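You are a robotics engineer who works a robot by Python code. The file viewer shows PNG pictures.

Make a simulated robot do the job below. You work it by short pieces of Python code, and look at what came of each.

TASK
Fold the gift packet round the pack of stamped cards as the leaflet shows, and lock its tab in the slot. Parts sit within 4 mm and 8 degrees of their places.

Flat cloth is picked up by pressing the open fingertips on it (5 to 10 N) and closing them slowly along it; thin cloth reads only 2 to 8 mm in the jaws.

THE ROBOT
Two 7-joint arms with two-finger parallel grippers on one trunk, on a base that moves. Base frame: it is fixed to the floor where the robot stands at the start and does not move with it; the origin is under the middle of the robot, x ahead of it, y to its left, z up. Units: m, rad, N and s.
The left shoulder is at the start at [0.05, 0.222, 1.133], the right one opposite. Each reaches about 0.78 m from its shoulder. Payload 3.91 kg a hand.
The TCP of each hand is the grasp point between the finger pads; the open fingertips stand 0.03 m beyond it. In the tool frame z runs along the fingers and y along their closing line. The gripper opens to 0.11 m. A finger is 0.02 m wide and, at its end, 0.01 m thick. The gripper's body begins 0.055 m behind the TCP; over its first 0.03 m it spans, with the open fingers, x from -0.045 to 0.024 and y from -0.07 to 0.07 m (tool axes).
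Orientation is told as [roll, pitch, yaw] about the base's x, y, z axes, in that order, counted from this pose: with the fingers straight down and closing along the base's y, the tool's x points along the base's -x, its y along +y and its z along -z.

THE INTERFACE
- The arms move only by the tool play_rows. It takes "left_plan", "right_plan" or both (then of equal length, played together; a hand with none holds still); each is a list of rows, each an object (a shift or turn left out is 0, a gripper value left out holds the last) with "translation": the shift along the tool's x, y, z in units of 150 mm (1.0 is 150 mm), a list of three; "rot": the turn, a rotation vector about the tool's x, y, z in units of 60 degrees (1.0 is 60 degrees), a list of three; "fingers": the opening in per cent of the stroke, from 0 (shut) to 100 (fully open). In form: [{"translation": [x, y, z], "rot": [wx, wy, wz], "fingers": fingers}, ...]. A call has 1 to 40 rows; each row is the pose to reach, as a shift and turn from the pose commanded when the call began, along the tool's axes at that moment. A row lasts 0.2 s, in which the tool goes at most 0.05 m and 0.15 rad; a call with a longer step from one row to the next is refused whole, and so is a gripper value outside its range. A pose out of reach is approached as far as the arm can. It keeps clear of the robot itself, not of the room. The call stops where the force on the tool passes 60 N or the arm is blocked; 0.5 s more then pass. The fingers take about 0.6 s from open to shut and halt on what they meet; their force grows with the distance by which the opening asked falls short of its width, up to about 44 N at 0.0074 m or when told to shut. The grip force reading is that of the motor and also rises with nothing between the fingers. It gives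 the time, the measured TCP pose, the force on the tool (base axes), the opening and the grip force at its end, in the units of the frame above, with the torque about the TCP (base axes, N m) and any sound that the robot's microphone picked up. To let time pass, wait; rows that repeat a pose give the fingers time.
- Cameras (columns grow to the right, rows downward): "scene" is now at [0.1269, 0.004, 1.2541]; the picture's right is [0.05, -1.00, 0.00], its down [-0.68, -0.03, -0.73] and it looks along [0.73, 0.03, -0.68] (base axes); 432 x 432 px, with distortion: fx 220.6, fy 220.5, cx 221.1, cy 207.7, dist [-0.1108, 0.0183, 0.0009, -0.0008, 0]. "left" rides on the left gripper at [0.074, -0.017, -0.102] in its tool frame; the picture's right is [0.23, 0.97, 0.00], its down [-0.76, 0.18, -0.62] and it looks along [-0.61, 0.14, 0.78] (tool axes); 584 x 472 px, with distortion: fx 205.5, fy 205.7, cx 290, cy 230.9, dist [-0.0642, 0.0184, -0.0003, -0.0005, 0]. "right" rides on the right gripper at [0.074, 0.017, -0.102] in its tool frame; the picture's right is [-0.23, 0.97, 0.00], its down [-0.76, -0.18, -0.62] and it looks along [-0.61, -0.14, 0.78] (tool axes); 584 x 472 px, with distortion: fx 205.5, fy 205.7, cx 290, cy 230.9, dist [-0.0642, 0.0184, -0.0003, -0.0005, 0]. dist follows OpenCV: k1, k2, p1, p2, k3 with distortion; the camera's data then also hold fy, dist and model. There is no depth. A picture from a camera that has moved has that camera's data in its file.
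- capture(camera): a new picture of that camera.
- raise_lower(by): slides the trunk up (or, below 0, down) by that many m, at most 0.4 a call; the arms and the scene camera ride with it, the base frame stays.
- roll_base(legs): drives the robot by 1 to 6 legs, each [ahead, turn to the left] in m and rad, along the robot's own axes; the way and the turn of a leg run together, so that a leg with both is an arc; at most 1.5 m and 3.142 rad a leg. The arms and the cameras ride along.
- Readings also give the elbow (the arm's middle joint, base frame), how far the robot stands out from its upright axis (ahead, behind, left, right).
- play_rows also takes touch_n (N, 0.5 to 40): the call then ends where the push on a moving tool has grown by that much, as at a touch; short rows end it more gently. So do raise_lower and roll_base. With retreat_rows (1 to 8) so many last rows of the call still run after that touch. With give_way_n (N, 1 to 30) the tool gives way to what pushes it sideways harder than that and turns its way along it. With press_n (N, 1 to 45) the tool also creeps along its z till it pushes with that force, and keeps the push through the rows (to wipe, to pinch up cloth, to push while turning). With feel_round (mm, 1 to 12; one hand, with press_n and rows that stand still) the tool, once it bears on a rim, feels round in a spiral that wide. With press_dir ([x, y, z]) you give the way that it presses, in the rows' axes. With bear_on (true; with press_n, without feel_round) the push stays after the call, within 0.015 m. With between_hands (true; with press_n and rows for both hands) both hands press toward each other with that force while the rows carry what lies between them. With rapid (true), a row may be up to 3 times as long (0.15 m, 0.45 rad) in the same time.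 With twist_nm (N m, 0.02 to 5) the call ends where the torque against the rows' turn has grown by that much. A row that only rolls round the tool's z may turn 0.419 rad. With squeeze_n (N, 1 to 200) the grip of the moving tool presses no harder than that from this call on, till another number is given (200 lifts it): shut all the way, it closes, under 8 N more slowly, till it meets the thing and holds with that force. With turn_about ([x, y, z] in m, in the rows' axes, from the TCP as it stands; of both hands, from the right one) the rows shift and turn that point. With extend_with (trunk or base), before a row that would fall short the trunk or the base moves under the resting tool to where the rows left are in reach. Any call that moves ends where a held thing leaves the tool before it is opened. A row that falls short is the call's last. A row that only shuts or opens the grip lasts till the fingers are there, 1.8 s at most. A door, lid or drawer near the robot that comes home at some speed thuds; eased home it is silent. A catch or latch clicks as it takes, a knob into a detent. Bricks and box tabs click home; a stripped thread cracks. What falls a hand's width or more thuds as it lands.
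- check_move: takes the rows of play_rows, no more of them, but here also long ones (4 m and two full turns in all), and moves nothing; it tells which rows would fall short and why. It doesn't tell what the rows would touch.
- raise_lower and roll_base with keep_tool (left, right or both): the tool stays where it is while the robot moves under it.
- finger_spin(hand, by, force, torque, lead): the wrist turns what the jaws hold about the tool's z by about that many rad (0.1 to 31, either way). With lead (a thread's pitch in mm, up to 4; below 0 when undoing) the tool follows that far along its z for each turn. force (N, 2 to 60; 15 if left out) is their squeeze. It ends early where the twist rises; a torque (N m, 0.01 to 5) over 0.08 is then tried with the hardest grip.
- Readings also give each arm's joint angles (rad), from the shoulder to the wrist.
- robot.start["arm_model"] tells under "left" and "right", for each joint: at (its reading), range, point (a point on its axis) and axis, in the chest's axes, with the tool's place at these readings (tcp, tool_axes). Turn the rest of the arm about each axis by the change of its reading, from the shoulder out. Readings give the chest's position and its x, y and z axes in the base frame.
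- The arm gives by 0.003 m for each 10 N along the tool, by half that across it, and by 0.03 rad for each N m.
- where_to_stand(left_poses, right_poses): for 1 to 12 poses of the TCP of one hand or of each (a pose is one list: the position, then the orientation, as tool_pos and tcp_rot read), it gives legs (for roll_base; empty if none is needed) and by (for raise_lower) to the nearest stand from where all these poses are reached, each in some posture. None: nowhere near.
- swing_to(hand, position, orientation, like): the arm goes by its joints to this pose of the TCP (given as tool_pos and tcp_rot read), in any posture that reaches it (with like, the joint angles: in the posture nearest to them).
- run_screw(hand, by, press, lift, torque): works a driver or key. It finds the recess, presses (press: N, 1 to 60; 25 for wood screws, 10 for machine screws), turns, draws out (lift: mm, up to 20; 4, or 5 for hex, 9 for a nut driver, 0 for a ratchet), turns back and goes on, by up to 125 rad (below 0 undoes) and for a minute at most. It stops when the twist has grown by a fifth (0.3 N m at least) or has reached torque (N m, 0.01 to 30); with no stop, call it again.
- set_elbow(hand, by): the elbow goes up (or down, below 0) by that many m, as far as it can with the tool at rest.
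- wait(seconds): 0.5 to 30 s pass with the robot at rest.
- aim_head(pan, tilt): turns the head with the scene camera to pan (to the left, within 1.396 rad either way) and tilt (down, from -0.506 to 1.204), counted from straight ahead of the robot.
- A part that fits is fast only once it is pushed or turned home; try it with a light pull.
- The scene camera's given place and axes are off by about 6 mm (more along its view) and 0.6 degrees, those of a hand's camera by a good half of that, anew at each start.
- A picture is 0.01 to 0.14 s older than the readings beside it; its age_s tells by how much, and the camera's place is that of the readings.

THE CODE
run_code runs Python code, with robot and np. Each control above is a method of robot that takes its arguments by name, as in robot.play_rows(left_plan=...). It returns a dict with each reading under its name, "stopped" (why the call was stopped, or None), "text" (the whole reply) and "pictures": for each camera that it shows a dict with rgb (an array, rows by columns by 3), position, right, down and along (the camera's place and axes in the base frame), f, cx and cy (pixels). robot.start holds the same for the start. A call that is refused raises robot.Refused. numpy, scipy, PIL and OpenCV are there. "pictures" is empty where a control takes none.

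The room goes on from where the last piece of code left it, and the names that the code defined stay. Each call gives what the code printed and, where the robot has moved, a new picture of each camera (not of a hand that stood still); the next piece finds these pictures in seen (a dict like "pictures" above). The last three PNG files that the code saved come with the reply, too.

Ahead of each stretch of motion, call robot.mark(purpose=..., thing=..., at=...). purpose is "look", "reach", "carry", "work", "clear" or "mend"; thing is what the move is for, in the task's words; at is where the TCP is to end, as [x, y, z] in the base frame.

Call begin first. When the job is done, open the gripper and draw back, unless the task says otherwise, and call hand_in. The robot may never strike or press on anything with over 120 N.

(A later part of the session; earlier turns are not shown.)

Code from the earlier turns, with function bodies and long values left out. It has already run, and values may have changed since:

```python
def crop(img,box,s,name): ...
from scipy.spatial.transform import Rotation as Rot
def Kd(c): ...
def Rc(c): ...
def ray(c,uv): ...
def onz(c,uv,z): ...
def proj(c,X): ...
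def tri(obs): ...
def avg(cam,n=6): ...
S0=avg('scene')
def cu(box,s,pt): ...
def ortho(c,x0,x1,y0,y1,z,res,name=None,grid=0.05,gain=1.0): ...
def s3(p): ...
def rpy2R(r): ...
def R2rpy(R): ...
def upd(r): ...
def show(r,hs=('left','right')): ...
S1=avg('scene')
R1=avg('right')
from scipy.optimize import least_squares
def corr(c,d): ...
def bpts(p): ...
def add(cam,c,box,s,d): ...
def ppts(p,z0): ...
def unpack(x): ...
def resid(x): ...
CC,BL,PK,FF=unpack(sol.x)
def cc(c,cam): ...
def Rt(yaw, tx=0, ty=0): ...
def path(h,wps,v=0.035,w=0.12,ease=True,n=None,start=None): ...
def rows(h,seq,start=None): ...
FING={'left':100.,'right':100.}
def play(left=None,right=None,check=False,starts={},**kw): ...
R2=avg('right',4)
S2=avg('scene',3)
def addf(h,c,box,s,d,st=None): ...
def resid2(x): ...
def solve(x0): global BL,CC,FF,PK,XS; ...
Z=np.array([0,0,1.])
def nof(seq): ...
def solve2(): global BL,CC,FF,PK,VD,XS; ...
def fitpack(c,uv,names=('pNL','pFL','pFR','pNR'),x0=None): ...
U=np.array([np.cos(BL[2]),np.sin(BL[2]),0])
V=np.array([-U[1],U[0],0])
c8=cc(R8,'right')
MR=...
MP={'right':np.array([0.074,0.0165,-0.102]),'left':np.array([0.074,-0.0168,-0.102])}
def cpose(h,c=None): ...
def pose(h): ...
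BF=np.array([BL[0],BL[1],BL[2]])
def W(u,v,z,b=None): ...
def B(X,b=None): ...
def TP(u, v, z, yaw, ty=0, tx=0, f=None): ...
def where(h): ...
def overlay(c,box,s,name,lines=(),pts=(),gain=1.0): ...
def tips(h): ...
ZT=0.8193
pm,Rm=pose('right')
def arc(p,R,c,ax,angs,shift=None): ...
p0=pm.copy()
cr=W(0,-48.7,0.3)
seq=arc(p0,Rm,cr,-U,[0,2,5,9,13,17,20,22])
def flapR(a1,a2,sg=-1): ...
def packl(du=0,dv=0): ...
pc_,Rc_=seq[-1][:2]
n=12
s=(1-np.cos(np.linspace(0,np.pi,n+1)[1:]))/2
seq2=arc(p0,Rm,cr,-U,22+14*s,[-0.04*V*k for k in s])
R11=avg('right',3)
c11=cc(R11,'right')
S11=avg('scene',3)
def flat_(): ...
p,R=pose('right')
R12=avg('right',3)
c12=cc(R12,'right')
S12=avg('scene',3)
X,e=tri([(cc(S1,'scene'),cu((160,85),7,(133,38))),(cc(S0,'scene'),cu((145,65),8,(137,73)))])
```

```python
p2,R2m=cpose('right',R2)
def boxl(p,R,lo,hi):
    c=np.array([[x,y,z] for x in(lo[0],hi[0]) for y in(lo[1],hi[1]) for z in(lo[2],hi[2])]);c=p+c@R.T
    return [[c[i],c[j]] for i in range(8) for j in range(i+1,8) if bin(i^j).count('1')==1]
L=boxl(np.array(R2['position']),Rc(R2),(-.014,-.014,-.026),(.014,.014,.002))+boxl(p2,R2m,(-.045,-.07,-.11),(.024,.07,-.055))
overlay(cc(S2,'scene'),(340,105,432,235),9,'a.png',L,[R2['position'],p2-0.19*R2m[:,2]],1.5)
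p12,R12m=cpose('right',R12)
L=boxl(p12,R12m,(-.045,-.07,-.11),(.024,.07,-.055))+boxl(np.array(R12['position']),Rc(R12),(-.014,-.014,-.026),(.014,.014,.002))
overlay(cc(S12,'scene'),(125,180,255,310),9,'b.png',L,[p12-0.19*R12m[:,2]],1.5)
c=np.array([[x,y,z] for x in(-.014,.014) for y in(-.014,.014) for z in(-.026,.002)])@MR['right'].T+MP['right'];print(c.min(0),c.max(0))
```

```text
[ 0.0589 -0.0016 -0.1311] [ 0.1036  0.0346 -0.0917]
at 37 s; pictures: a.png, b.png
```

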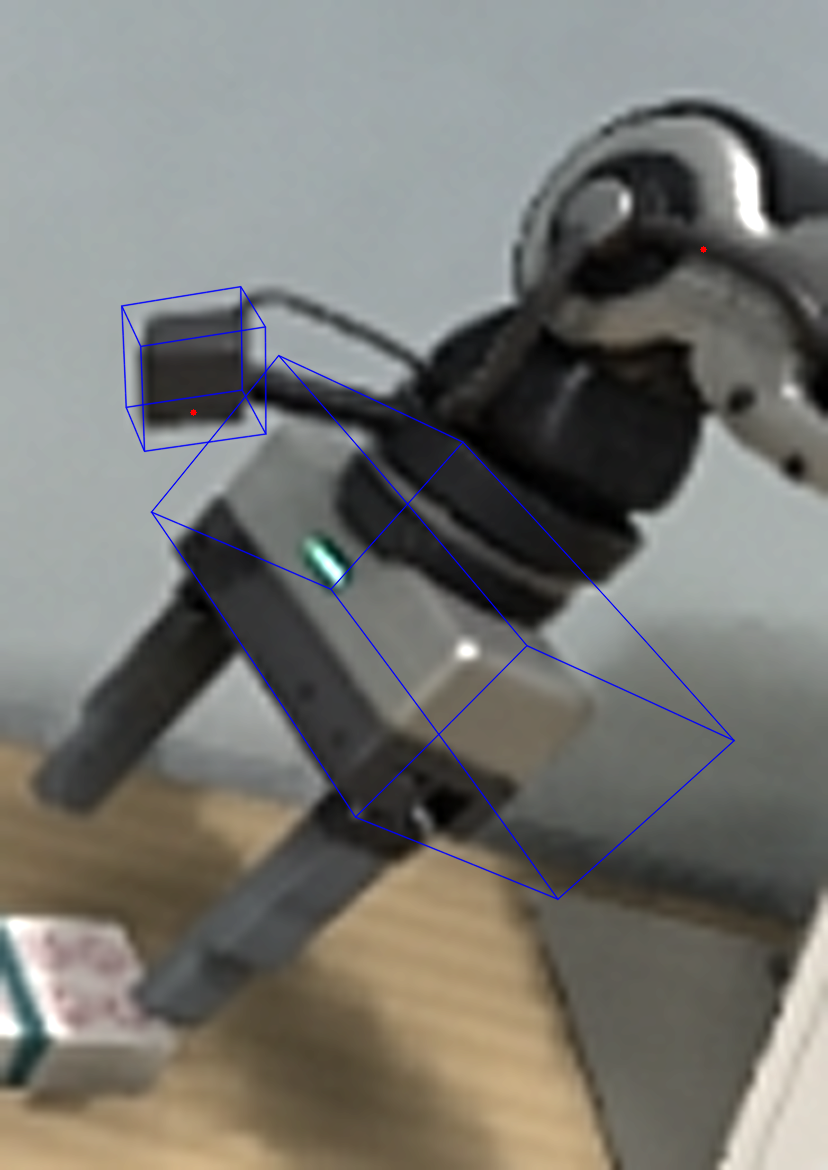

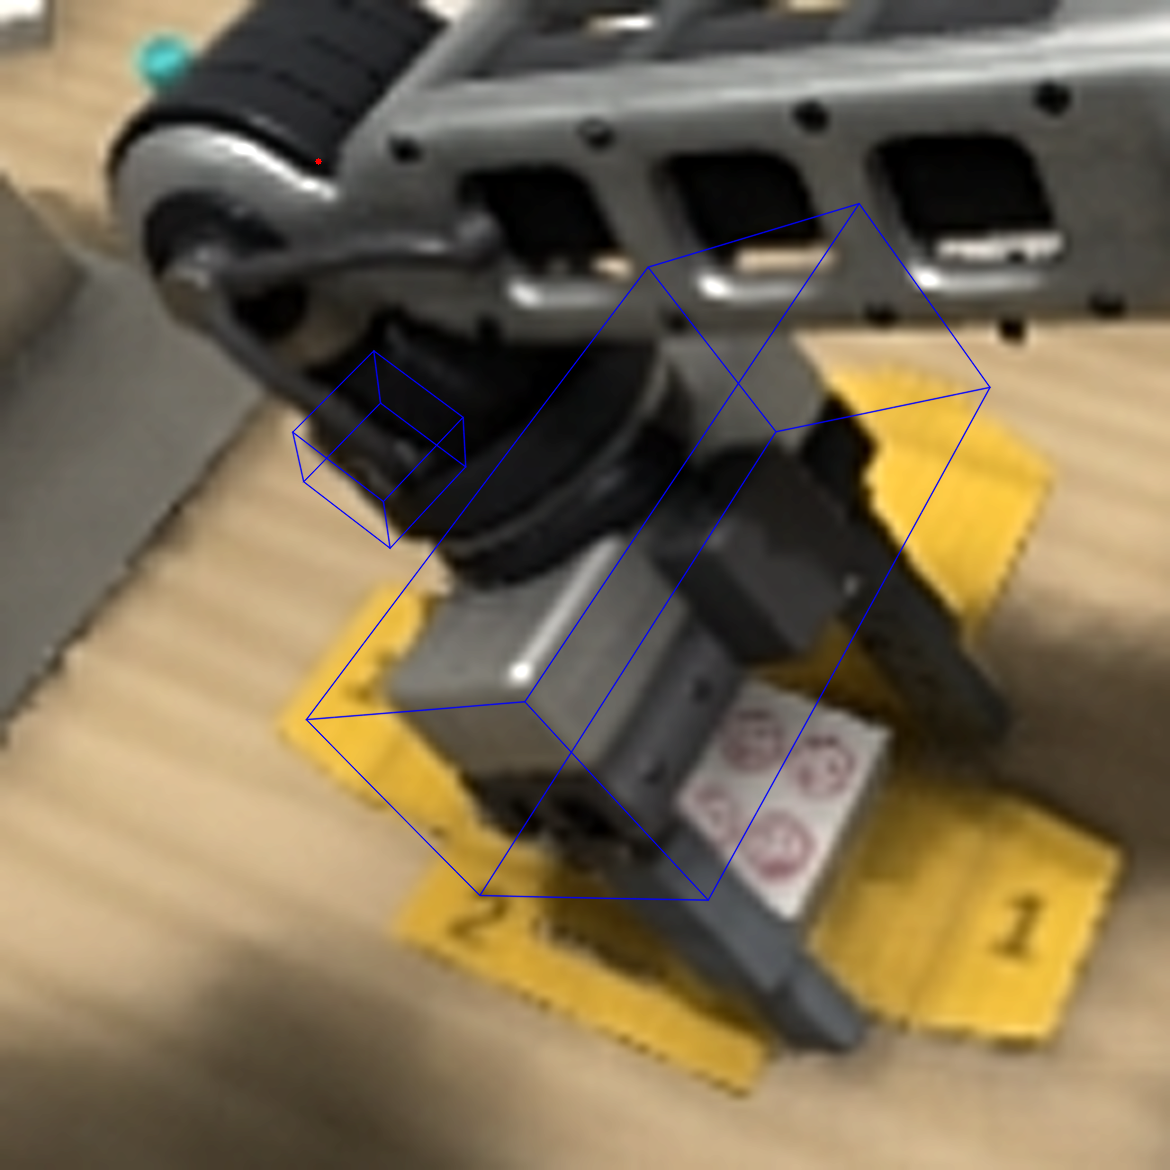

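```python
FING['right']=70.
robot.mark(purpose='reach',thing='left side flap of the gift packet',at=TP(0,63,0,-90)[0].tolist())
seq=nof(path('right',[TP(0.3,-15,11,-90,-15),TP(0.3,45,8,-90,0),TP(0.3,63,4,-90,0)],v=0.025,w=0.09))
play(right=seq,check=True)
r=play(right=seq)
where('right')
R13=avg('right',3);c13=cc(R13,'right')
overlay(c13,(150,60,430,280),4.5,'a.png',flat_()+[flapR(0,0,1),packl()],tips('right'),1.2)
```

```text
every row is in reach
t 39.3 stopped: None
right [0.6362, 0.1936, 0.8522] [-0.004, -0.002, -1.82] F [0.2, 0.5, 0.0] M [0.0, -0.03, 0.02] w 0.0767 g 0.1 el [0.5942, -0.086, 1.0995] q [1.45, -0.209, -1.749, 1.145, -1.611, 1.386, 0.166]
  > right joints allow a turn about the tool's z of: [2.793, -3.142]
right tip [-0.2 64.5  3.4] x [-0.003  1.    -0.002] y [ 1.     0.003 -0.002] z [-0.002 -0.002 -1.   ]
at 39 s; pictures: scene, right, a.png
```

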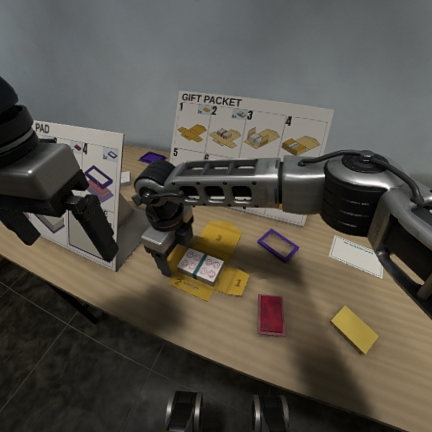

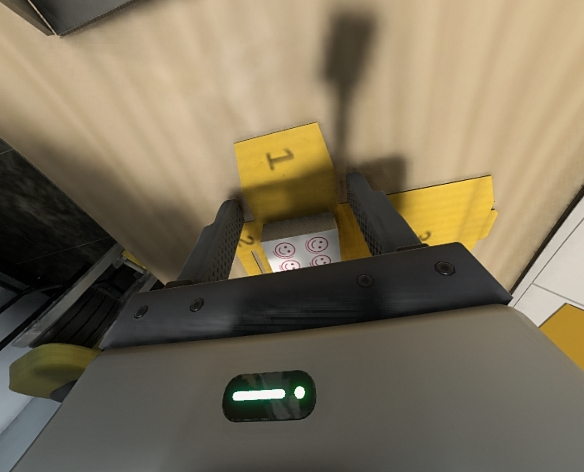

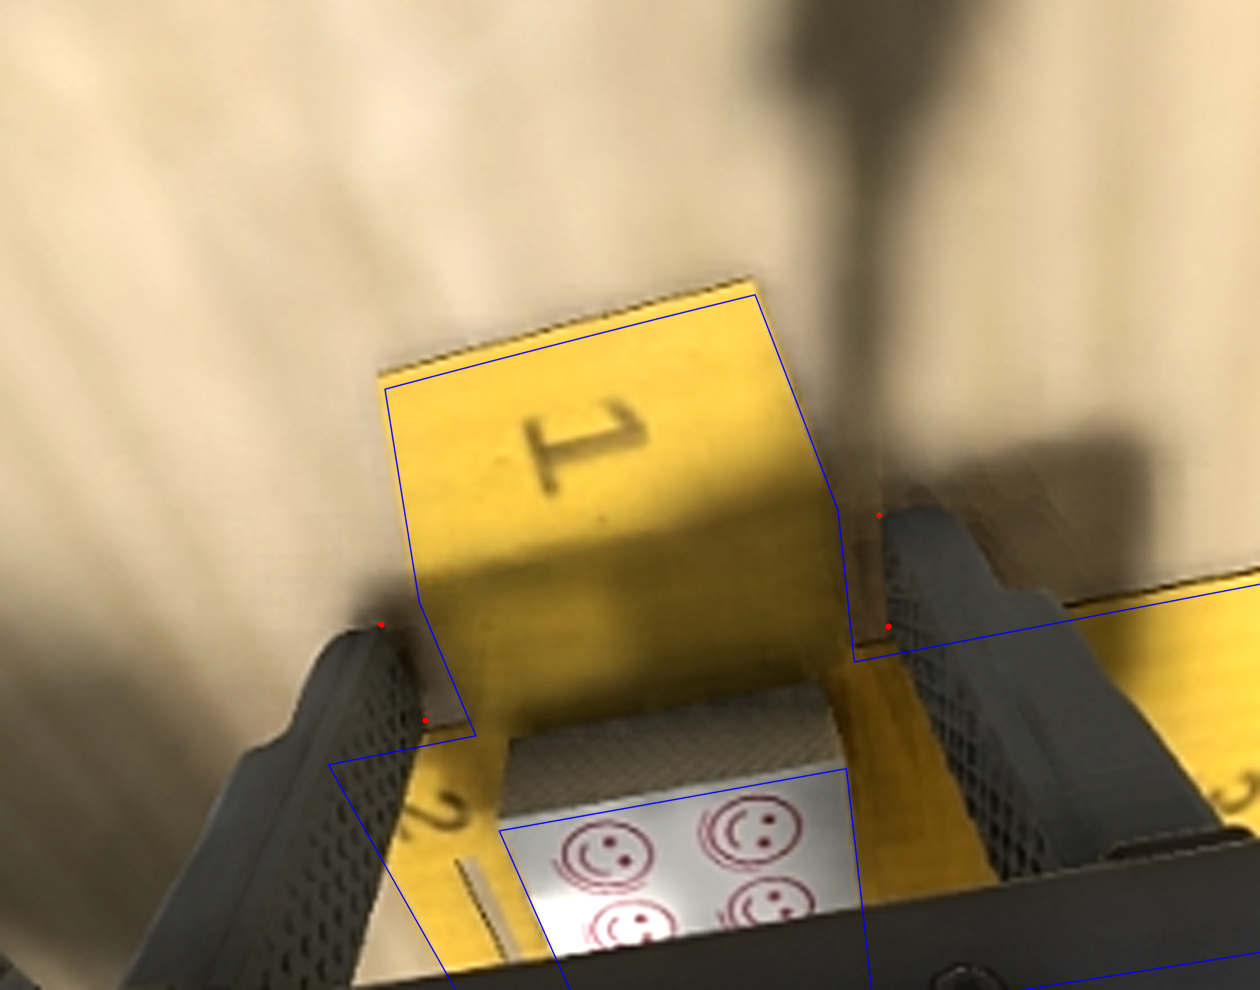

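```python
BF[:2]+=(0.002*V)[:2]
p,R=pose('right')
Rn=TP(0,0,0,-90)[1]
q=TP(0,63.5,-1.7,-90)[0]
robot.mark(purpose='work',thing='left side flap of the gift packet',at=TP(0,58,12,-90,50)[0].tolist())
seq=[(p+(q-p)*k,Rn,None) for k in(.5,.85,1,1)]+[(q,Rn,52.),(q,Rn,None),(q,Rn,None)]
r=play(right=seq,squeeze_n=10)
FING['right']=52.
where('right');
```

```text
t 41.6 stopped: None
right [0.6374, 0.1953, 0.8496] [0.001, 0.002, -1.829] F [-0.1, -0.2, 3.2] M [-0.02, -0.03, 0.0] w 0.0645 g 11.9 el [0.5926, -0.0824, 1.0954] q [1.445, -0.215, -1.752, 1.131, -1.618, 1.379, 0.169]
  > right joints allow a turn about the tool's z of: [2.793, -3.142]
right tip [ 2.3 63.4  0.5] x [0.007 1.    0.002] y [ 1.    -0.007  0.001] z [ 0.001  0.002 -1.   ]
at 42 s; pictures: scene, right
```

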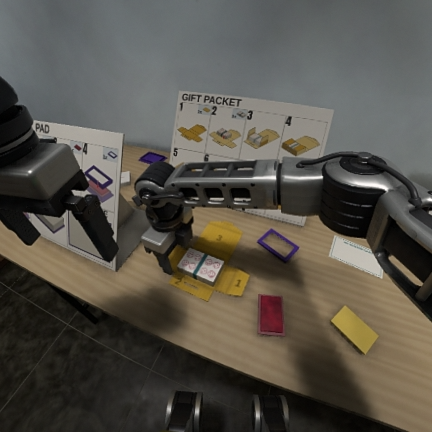

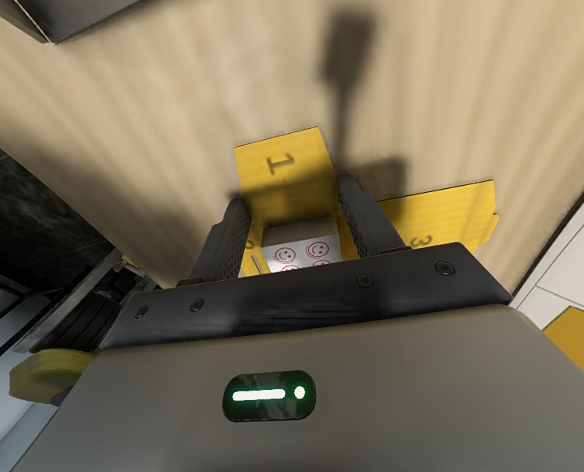

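```python
pm,Rm=pose('right')
U=np.array([np.cos(BF[2]),np.sin(BF[2]),0]);V=np.array([-U[1],U[0],0])
cr=W(0,48.3,0.8)
seq=arc(pm,Rm,cr,U,[0,2,6,12,19,26,33,39,44,48,50.5,51.5])
play(right=seq,starts={'right':(pm-0.001*Z,Rm)},check=True)
r=play(right=seq,starts={'right':(pm-0.001*Z,Rm)})
where('right')
R14=avg('right',3);c14=cc(R14,'right');S14=avg('scene',3)
overlay(c14,(150,60,430,280),4.5,'a.png',flat_()+[flapR(51,0,1),packl()],tips('right'),1.2)
overlay(cc(S14,'scene'),(130,175,280,325),8,'b.png',flat_()+[flapR(10,0),flapR(51,0,1)],gain=1.3)
```

```text
every row is in reach
t 44.3 stopped: None
right [0.6312, 0.1657, 0.8504] [0.001, 0.898, -1.824] F [0.2, 0.3, -0.3] M [-0.06, 0.03, 0.01] w 0.0645 g 11.3 el [0.5897, -0.2601, 1.0241] q [1.175, 0.384, -1.695, 1.831, -2.443, 0.585, 0.571]
  > right joints allow a turn about the tool's z of: [3.491, -4.363]
right tip [ 3.3 56.7 12.7] x [-0.002  0.623  0.782] y [ 1.    -0.001  0.003] z [ 0.003  0.782 -0.623]
at 44 s; pictures: scene, right, a.png, b.png
```

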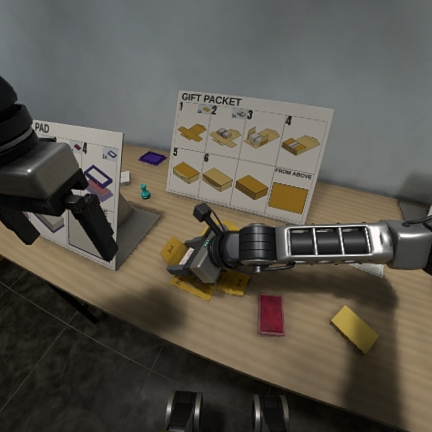

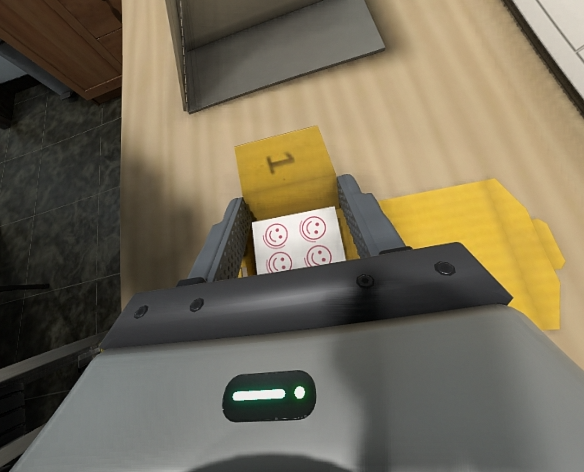

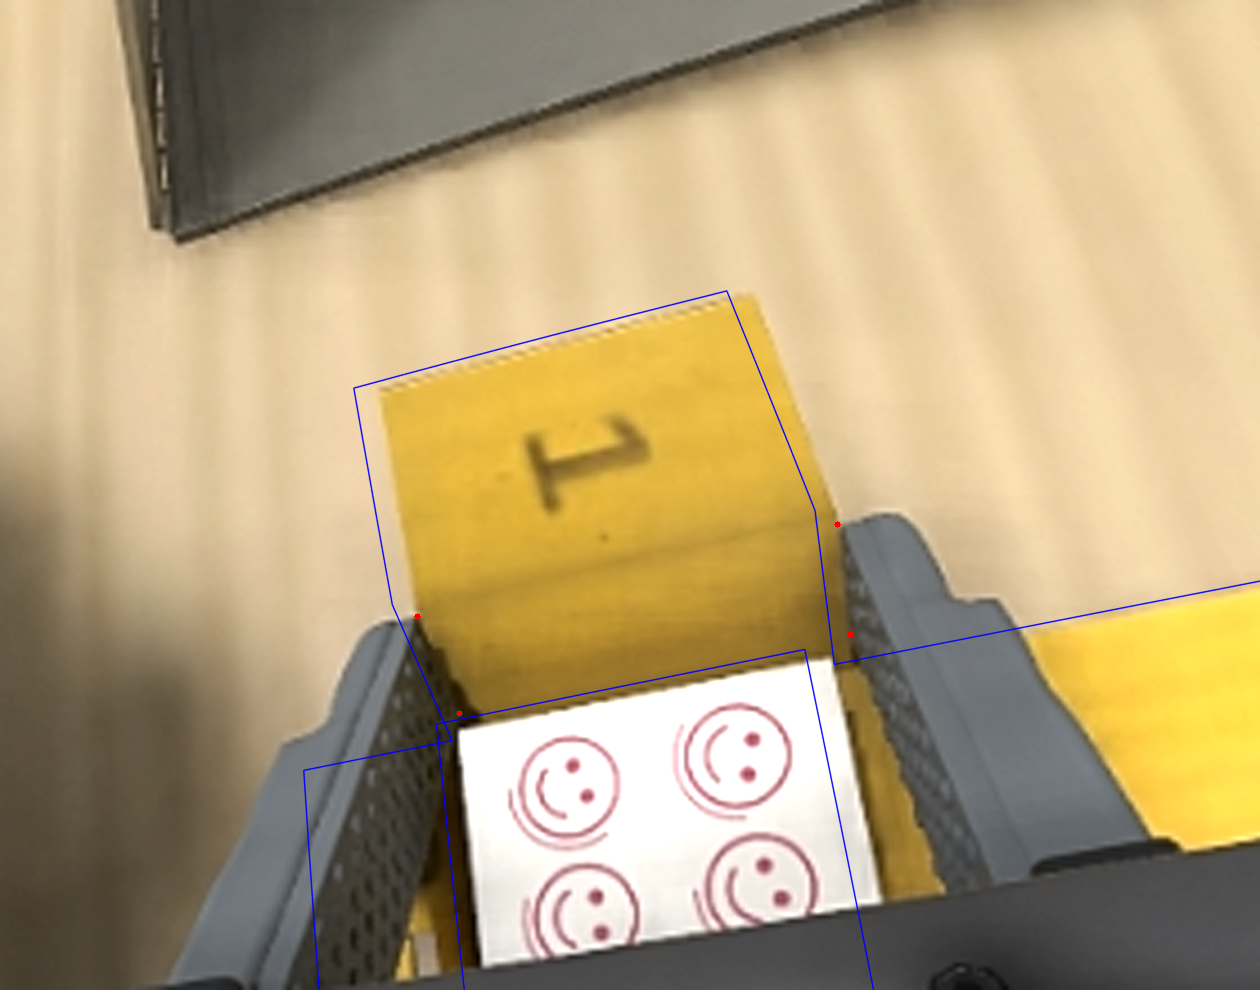

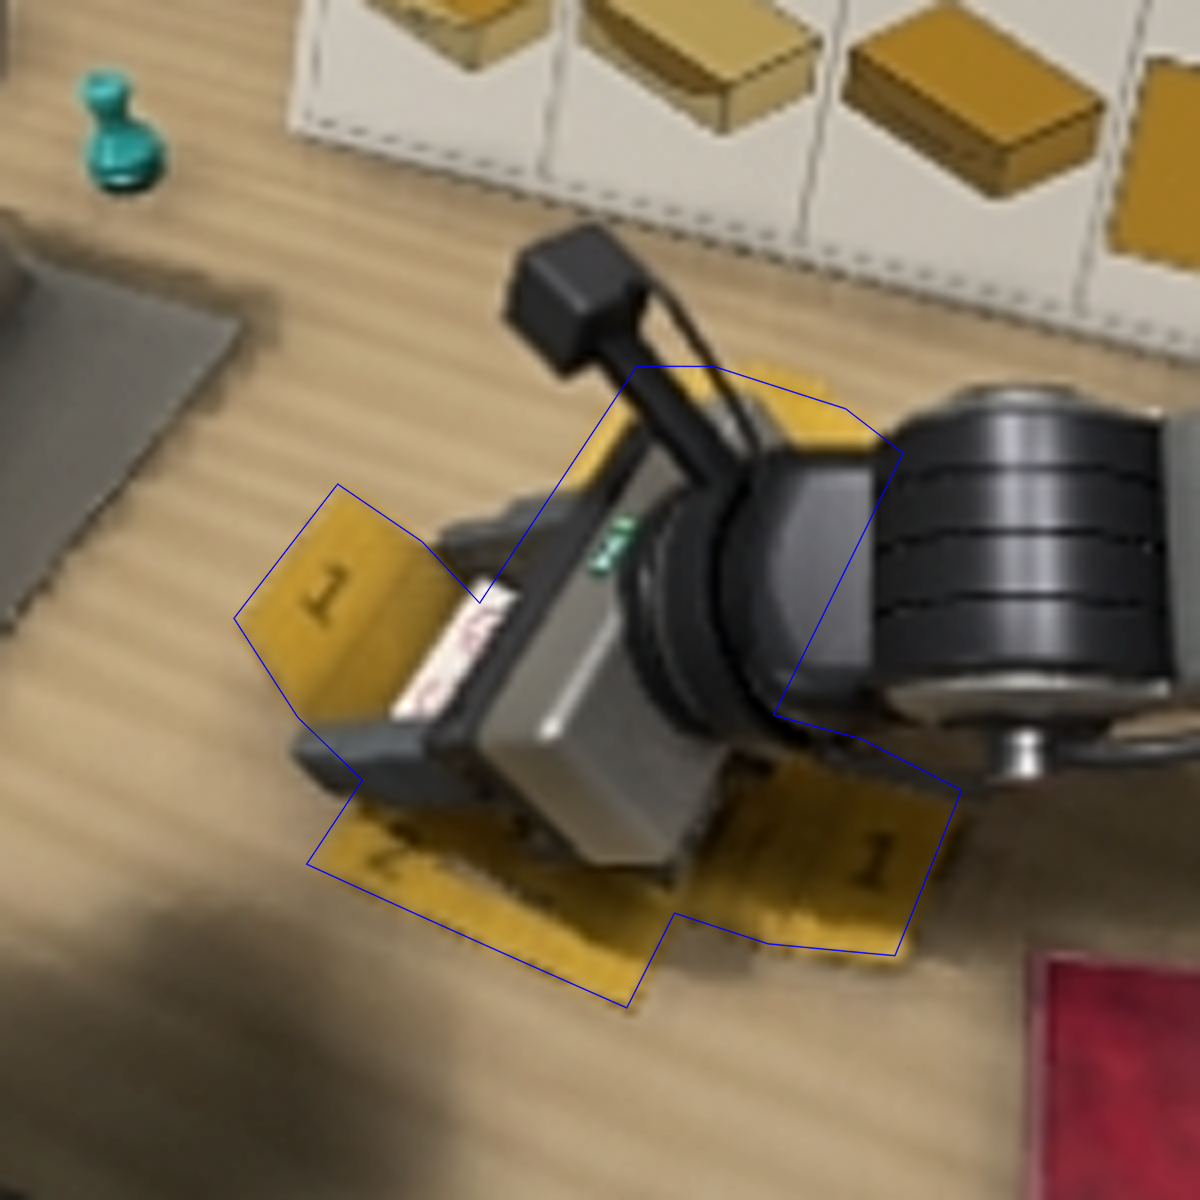

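```python
BF[:2]+=(0.003*U-0.0012*V)[:2]
def handpts(h,p,R,w):
    sg=1 if h=='right' else -1
    D={}
    D['fing']=np.array([[x,s*(w/2+t),z] for x in(-.01,.01) for s in(1,-1) for t,z in((0,.03),(.009,.03),(.016,.0),(0,-.055),(.018,-.055))])
    D['body']=np.array([[x,y,z] for x in(-.026,.026) for y in(-.072,.072) for z in(-.055,-.105)]+[[-.046,y,z] for y in(-.05,.05) for z in(-.055,-.1)])
    D['cam']=np.array([[x,y,z] for x in(-.012,.012) for y in(-.012,.012) for z in(-.024,.002)])@MR[h].T+MP[h]
    D['wrist']=np.array([[r_*np.cos(a),r_*np.sin(a),z] for a in np.arange(8)*np.pi/4 for r_,z in((.047,-.11),(.05,-.15),(.055,-.19),(.03,-.23))])
    return {k:B(p+v@R.T) for k,v in D.items()}
def extents(h,seq,every=1):
    f=FING[h]
    for i,(p,R,ff) in enumerate(seq):
        if ff is not None: f=ff
        if i%every and i!=len(seq)-1: continue
        D=handpts(h,p,R,f*.0011)
        print(i,' | '.join('%s u%.0f..%.0f v%.0f..%.0f z%.0f'%(k,v[:,0].min(),v[:,0].max(),v[:,1].min(),v[:,1].max(),v[:,2].min()) for k,v in D.items()))
p,R=pose('right');FING['right']=70.
seq=[(p,R,70.)]+path('right',[TP(0,40,42,-85,32,f=70),TP(0,42,52,-45,10,f=100),TP(0,56,46,0,0,f=100)],v=0.025,w=0.125)
for i in range(1,len(seq)):
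    if seq[i][2]-70<4: seq[i]=(*seq[i][:2],None)
    elif seq[i][2]>96: seq[i]=(*seq[i][:2],100.)
extents('right',seq,2)
play(right=seq,check=True);
print([None if s[2] is None else round(s[2]) for s in seq])
```

```text
0 fing u-56..57 v-15..64 z5 | body u-72..72 v-73..8 z30 | cam u0..32 v-18..14 z146 | wrist u-55..55 v-164..-22 z63
2 fing u-55..59 v-18..58 z20 | body u-71..75 v-75..12 z56 | cam u2..32 v-4..25 z168 | wrist u-51..59 v-153..-14 z95
4 fing u-54..61 v-19..53 z37 | body u-70..81 v-72..25 z91 | cam u2..30 v22..52 z189 | wrist u-43..66 v-121..7 z138
6 fing u-58..70 v-24..64 z42 | body u-68..89 v-69..49 z104 | cam u-8..19 v40..72 z193 | wrist u-31..74 v-98..22 z155
8 fing u-58..73 v-26..78 z46 | body u-64..92 v-59..74 z116 | cam u-24..8 v56..94 z193 | wrist u-27..81 v-73..45 z170
10 fing u-55..71 v-27..93 z50 | body u-60..87 v-46..96 z126 | cam u-42..-5 v69..110 z188 | wrist u-29..82 v-46..67 z180
12 fing u-45..58 v-28..106 z50 | body u-53..79 v-41..111 z129 | cam u-63..-22 v70..112 z184 | wrist u-32..76 v-28..80 z184
14 fing u-33..41 v-27..117 z49 | body u-44..70 v-34..121 z131 | cam u-81..-39 v67..106 z180 | wrist u-36..66 v-13..90 z186
16 fing u-18..22 v-22..126 z47 | body u-33..55 v-23..127 z131 | cam u-95..-54 v61..95 z174 | wrist u-49..60 v-4..105 z187
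18 fing u-10..10 v-17..129 z46 | body u-26..46 v-16..128 z131 | cam u-100..-61 v57..88 z169 | wrist u-55..55 v1..111 z186
every row is in reach
[70, None, None, None, None, 75, 80, 84, 89, 94, 100, 100, 100, 100, 100, 100, 100, 100, 100]
at 44 s; pictures: scene
```

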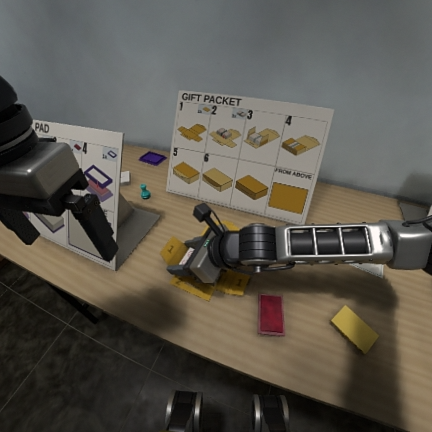

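```python
robot.mark(purpose='reach',thing='left side flap of the gift packet',at=seq[-1][0].tolist())
r=play(right=seq);FING['right']=100.
where('right')
R15=avg('right',3);c15=cc(R15,'right');S15=avg('scene',3)
overlay(c15,(60,60,480,290),3,'a.png',flat_()+[flapR(a,0,1) for a in(15,25)]+[flapR(10,0),packl()],tips('right'),1.2)
overlay(cc(S15,'scene'),(130,195,270,315),8,'b.png',flat_()+[flapR(10,0),flapR(25,0,1)],gain=1.3)
```

```text
t 48.7 stopped: None
right [0.6366, 0.1882, 0.8957] [0.002, 0.003, -0.248] F [0.3, 0.1, 0.3] M [-0.02, 0.02, -0.01] w 0.1097 g 0.1 el [0.5994, -0.0955, 1.14] q [1.585, -0.18, -1.775, 1.22, -1.482, 1.379, -1.386]
  > right joints allow a turn about the tool's z of: [4.363, -1.571]
right tip [-4.3 60.4 46.7] x [-1.    -0.005  0.004] y [-0.005  1.     0.001] z [-0.004  0.001 -1.   ]
at 49 s; pictures: scene, right, a.png, b.png
```

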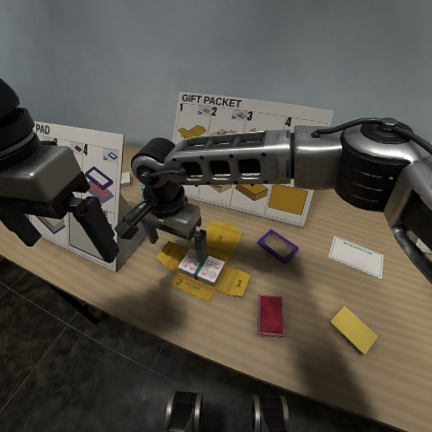

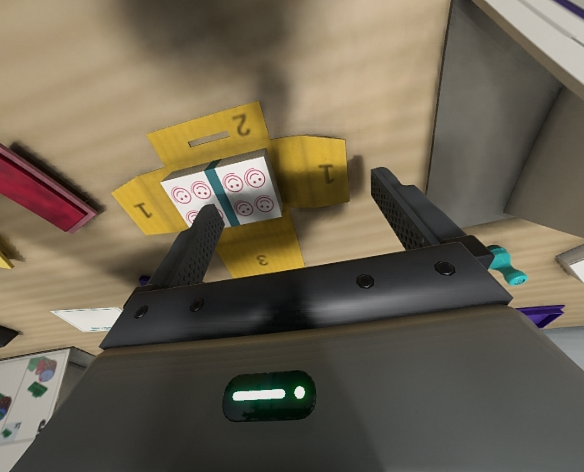

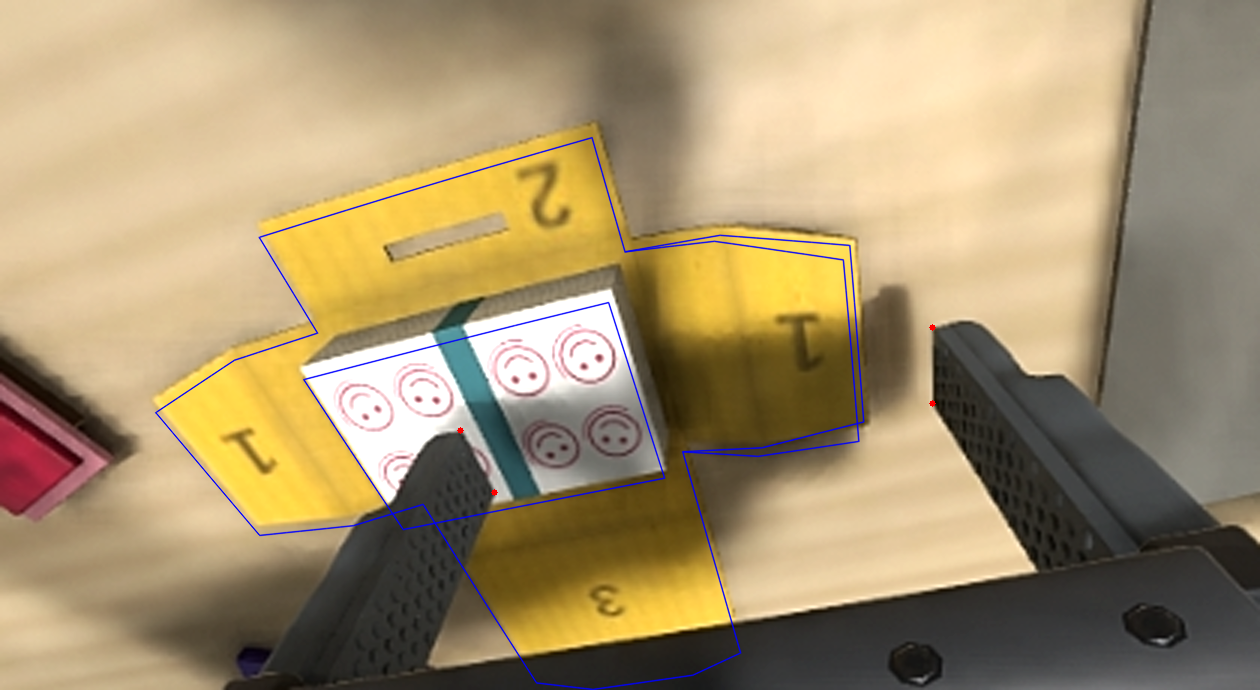

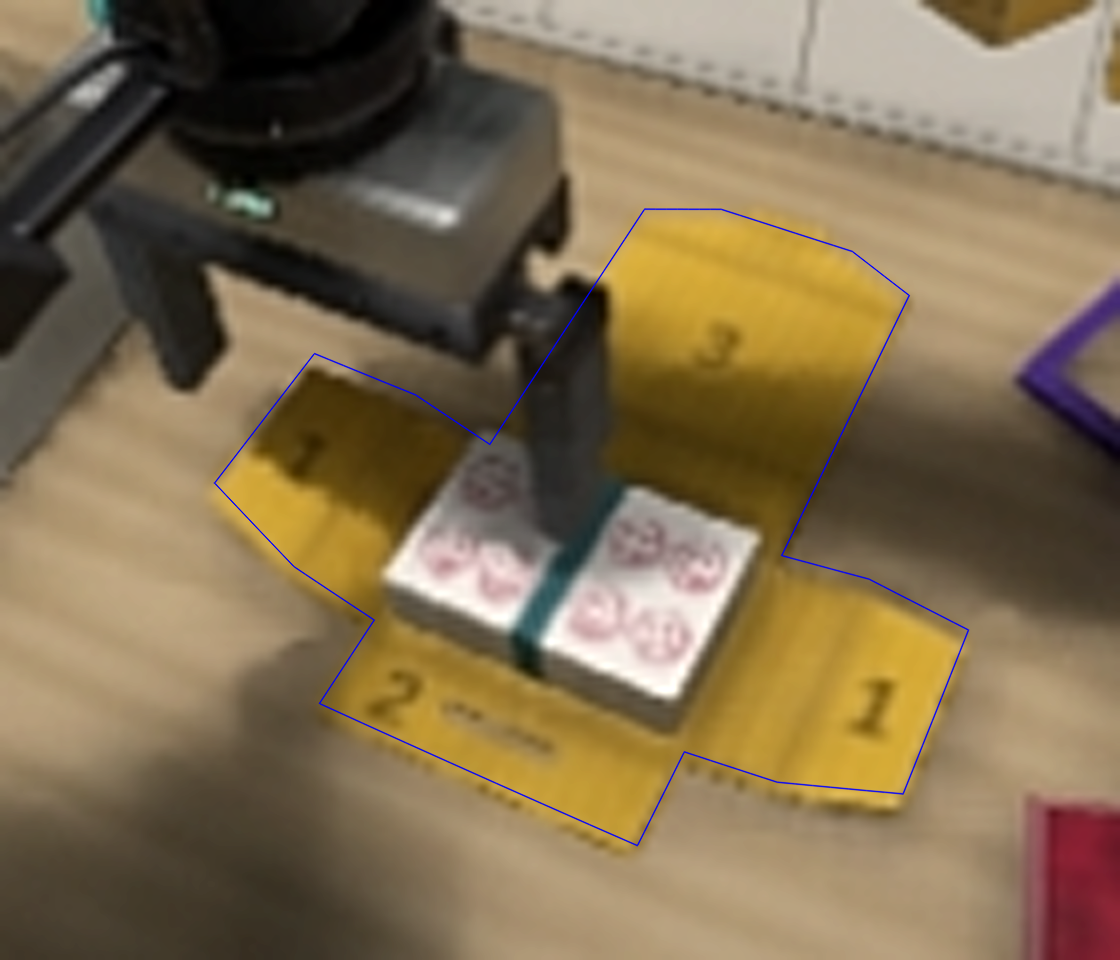

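```python
ANG=dict(L1=20.,L2=0.,R1=10.,R2=0.,F=0.,K1=0.,K2=0.,K3=0.,K4=0.,pu=0.,pv=0.,pt=0.)
def model(A):
    D={};rad=np.radians;z0=.5
    for n,sg in(('L',1),('R',-1)):
        a1=rad(A[n+'1']);a2=a1+rad(A[n+'2']);v1=48+27*np.cos(a1);z1=z0+27*np.sin(a1);v2=v1+32*np.cos(a2);z2=z1+32*np.sin(a2)
        for m,su in(('N',-1),('F',1)):
            D['b'+m+n]=(su*33,sg*48,z0);D['w'+m+n]=(su*33,sg*v1,z1);D['t'+m+n]=(su*25.6,sg*v2,z2)
        a=rad(A['F']);fp=lambda s,v:(-34.5-s*np.cos(a),v,z0+s*np.sin(a))
        D['e'+n]=fp(0,sg*48);D['f'+n]=fp(26.7,sg*48);D['s0'+n]=fp(8.3,sg*17.3);D['s1'+n]=fp(12.2,sg*17.3)
        P=np.array([34.5,z0]);a=0;D['h'+n]=(P[0],sg*48,P[1]);d=lambda a:np.array([np.cos(a),np.sin(a)])
        a+=rad(A['K1']);P=P+29.3*d(a);D['k'+n]=(P[0],sg*48,P[1])
        a+=rad(A['K2']);P=P+69.4*d(a);D['l'+n]=(P[0],sg*48,P[1])
        a+=rad(A['K3']);Q=P+7*d(a);D['m'+n]=(Q[0],sg*48,Q[1]);P=P+17.3*d(a);D['n'+n]=(P[0],sg*24.3,P[1]);D['o'+n]=(P[0],sg*16,P[1])
        a+=rad(A['K4']);Q=P+3.2*d(a);D['x'+n]=(Q[0],sg*16,Q[1]);Q=P+7.1*d(a);D['y'+n]=(Q[0],sg*12.2,Q[1])
        c,s=np.cos(rad(A['pt'])),np.sin(rad(A['pt']))
        for m,su in(('N',-1),('F',1)):
            u,v=su*27.4,sg*44;D['p'+m+n]=(A['pu']+c*u-s*v,A['pv']+s*u+c*v,22.4);D['q'+m+n]=(A['pu']+c*u-s*v,A['pv']+s*u+c*v,.6)
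    return D
EDG=[['bNL','wNL','tNL','tFL','wFL','bFL'],['wNL','wFL'],['bNR','wNR','tNR','tFR','wFR','bFR'],['wNR','wFR'],['eL','fL','fR','eR','eL'],['s0L','s1L','s1R','s0R','s0L'],
 ['hL','kL','lL','mL','nL','oL','xL','yL','yR','xR','oR','nR','mR','lR','kR','hR'],['kL','kR'],['lL','lR'],['oL','oR'],['pNL','pFL','pFR','pNR','pNL']]
def mlines(A=None,b=None,sel=None):
    D=model(A or ANG);return [[W(*D[k],b=b) for k in e] for i,e in enumerate(EDG) if sel is None or i in sel]
def fit(views,names,commit=True,posefree=True):
    # views: list of (camera, box, scale, {name:pixel}); the first sets the frame, others get a small free offset
    global BF,U,V
    def un(x):
        A=dict(ANG);A.update(zip(names,x[3:3+len(names)]));return A,BF+x[:3]*[1e-3,1e-3,1e-2],x[3+len(names):].reshape(-1,3)
    def f(x):
        A,b,off=un(x);D=model(A);r=[]
        for i,(c,box,s,d) in enumerate(views):
            o=off[i-1]*1e-3 if i else 0
            r+=list(((proj(c,[W(*D[k],b=b)+o for k in d])-np.array([cu(box,s,p) for p in d.values()]))/.5).ravel())
        r+=list((off/[1.5,1.5,1]).ravel());r+=list(x[:3]/(30 if posefree else .5));r+=[(A[k]-ANG[k])/60 for k in names]
        return np.array(r)
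    s=least_squares(f,np.r_[0,0,0,[ANG[k] for k in names],np.zeros(3*(len(views)-1))],loss='soft_l1')
    A,b,off=un(s.x);sd=np.sqrt(np.diag(np.linalg.pinv(s.jac.T@s.jac)))
    print('shift',B([b[0],b[1],ZT])[0].round(1),'turn %.1f'%np.degrees(b[2]-BF[2]),{k:'%.1f+-%.1f'%(A[k],sd[3+i]) for i,k in enumerate(names)},'off',off.round(1).tolist(),'rms %.2f'%np.sqrt(np.mean(s.fun**2)))
    if commit: ANG.update(A);BF=b;U=np.array([np.cos(BF[2]),np.sin(BF[2]),0]);V=np.array([-U[1],U[0],0])
fit([(c15,(60,60),3,{'fL':(597,123),'fR':(257,222),'bNL':(630,239),'tNL':(857,238),'tFL':(869,424),'tNR':(152,402),'tFR':(258,526),'pNL':(612,290),'pNR':(301,366),'pFL':(667,470),'bNR':(314,322)}),
     (cc(S15,'scene'),(130,195),8,{'fR':(632,858),'fL':(316,715),'tNL':(213,497),'tFL':(313,371),'tNR':(898,811),'tFR':(963,640),'pNL':(384,575),'pNR':(674,697),'pFR':(760,539),'mR':(906,303)})],['L1','R1','pu','pv','pt'])
where('right');
```

```text
shift [-3.  2.  0.] turn -0.3 {'L1': '19.9+-1.2', 'R1': '10.1+-0.6', 'pu': '-0.1+-0.3', 'pv': '-0.4+-0.3', 'pt': '-0.3+-0.3'} off [[-0.3, -2.4, -1.0]] rms 0.67
right tip [-1.5 58.3 46.7] x [-1.    -0.01   0.004] y [-0.01   1.     0.001] z [-0.004  0.001 -1.   ]
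at 49 s; pictures: none, as the robot has not moved
```

```python
def padpose(v,z,lean,sg,u=0,w=110,f=None):
    # tip edge of the pad of the finger on side sg (+1: +v) at (u,v,z); lean: top of hand toward that side
    R=Rot.from_rotvec(-sg*U*np.radians(lean)).as_matrix()@Rt(BF[2])
    return (W(u,v,z)-R@np.array([0,sg*w/2e3,0.03]),R,f)
def chain(a1,a2,s=32):
    a1,a2=np.radians([a1,a1+a2]);return np.array([48+27*np.cos(a1)+s*np.cos(a2),.5+27*np.sin(a1)+s*np.sin(a2)])
def sweep1(sg,angs,lean,dep=9,u=0):
    out=[]
    for (a1,a2),l in zip(angs,lean):
        e=chain(a1,a2);d=np.array([np.sin(np.radians(l)),np.cos(np.radians(l))])
        t=e-dep*d if a1+a2<90-l else chain(a1,a2,32-dep)
        out.append(padpose(sg*t[0],t[1],l,sg,u))
    return out
app=[padpose(112,28,9,1),padpose(106,12,12,1)]
sw=sweep1(1,[(21,0),(27,3),(35,7),(45,12),(57,16),(70,17),(82,18),(93,22)],[12,12,12,12,11,9,7,5])
seqA=nof(path('right',app+sw,v=0.009,w=0.06))
print(len(seqA));extents('right',seqA,2)
print([B(p+R@np.array([0,.055,.03]))[0].round(0)[1:].tolist() for p,R,f in seqA])
play(right=seqA,check=True);
```

```text
17
0 fing u-12..10 v-13..134 z45 | body u-28..46 v-12..134 z130 | cam u-101..-62 v62..93 z169 | wrist u-55..55 v8..118 z185
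2 fing u-10..10 v-8..141 z33 | body u-26..46 v-3..146 z116 | cam u-100..-61 v75..107 z159 | wrist u-55..55 v28..139 z174
4 fing u-10..10 v-10..142 z13 | body u-26..46 v0..151 z95 | cam u-100..-61 v82..114 z140 | wrist u-55..55 v35..151 z153
6 fing u-10..10 v-19..133 z18 | body u-26..46 v-9..142 z100 | cam u-100..-61 v73..105 z146 | wrist u-55..55 v27..144 z159
8 fing u-10..10 v-29..123 z32 | body u-26..46 v-19..132 z113 | cam u-100..-61 v63..95 z159 | wrist u-55..55 v17..133 z172
10 fing u-10..10 v-43..109 z41 | body u-26..46 v-34..117 z123 | cam u-100..-61 v48..80 z169 | wrist u-55..55 v2..117 z182
12 fing u-10..10 v-60..91 z47 | body u-26..46 v-52..98 z130 | cam u-100..-61 v28..60 z174 | wrist u-55..55 v-19..95 z188
14 fing u-10..10 v-77..72 z49 | body u-26..46 v-72..77 z132 | cam u-100..-61 v6..38 z175 | wrist u-55..55 v-41..69 z190
16 fing u-10..10 v-86..62 z48 | body u-26..46 v-82..66 z132 | cam u-100..-61 v-5..26 z173 | wrist u-55..55 v-54..56 z188
[[114.0, 45.0], [114.0, 41.0], [113.0, 34.0], [112.0, 26.0], [108.0, 15.0], [101.0, 13.0], [98.0, 20.0], [93.0, 27.0], [88.0, 33.0], [81.0, 39.0], [74.0, 43.0], [67.0, 46.0], [60.0, 49.0], [52.0, 50.0], [45.0, 50.0], [39.0, 49.0], [37.0, 48.0]]
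every row is in reach
at 49 s; pictures: scene
```

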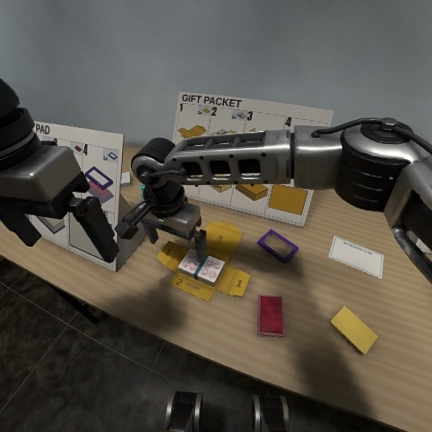

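```python
robot.mark(purpose='work',thing='left side flap of the gift packet',at=padpose(24,25,0,1)[0].tolist())
r=play(right=seqA)
where('right')
def look(name_r='a.png',name_s='b.png',rb=(150,60,470,290),rs=4,sb=(130,195,270,315),ss=8,sel=None,h='right'):
    global cr_,cs_
    cr_=cc(avg(h,3),h);cs_=cc(avg('scene',3),'scene')
    overlay(cr_,rb,rs,name_r,mlines(sel=sel),tips(h),1.15);overlay(cs_,sb,ss,name_s,mlines(sel=sel),gain=1.3)
ANG.update(L1=93,L2=22)
look()
```

```text
t 52.5 stopped: None
right [0.6182, 0.1154, 0.9023] [-0.084, 0.005, -0.263] F [0.7, -0.2, -0.2] M [0.02, 0.0, 0.0] w 0.1097 g 0.0 el [0.6155, -0.1526, 1.1512] q [1.628, 0.019, -1.789, 1.522, -1.471, 1.438, -1.274]
  > right joints allow a turn about the tool's z of: [4.363, -1.745]
right tip [  0.3 -19.4  52.6] x [-1.     0.006  0.004] y [ 0.006  0.996 -0.086] z [-0.004 -0.086 -0.996]
at 53 s; pictures: scene, right, a.png, b.png
```

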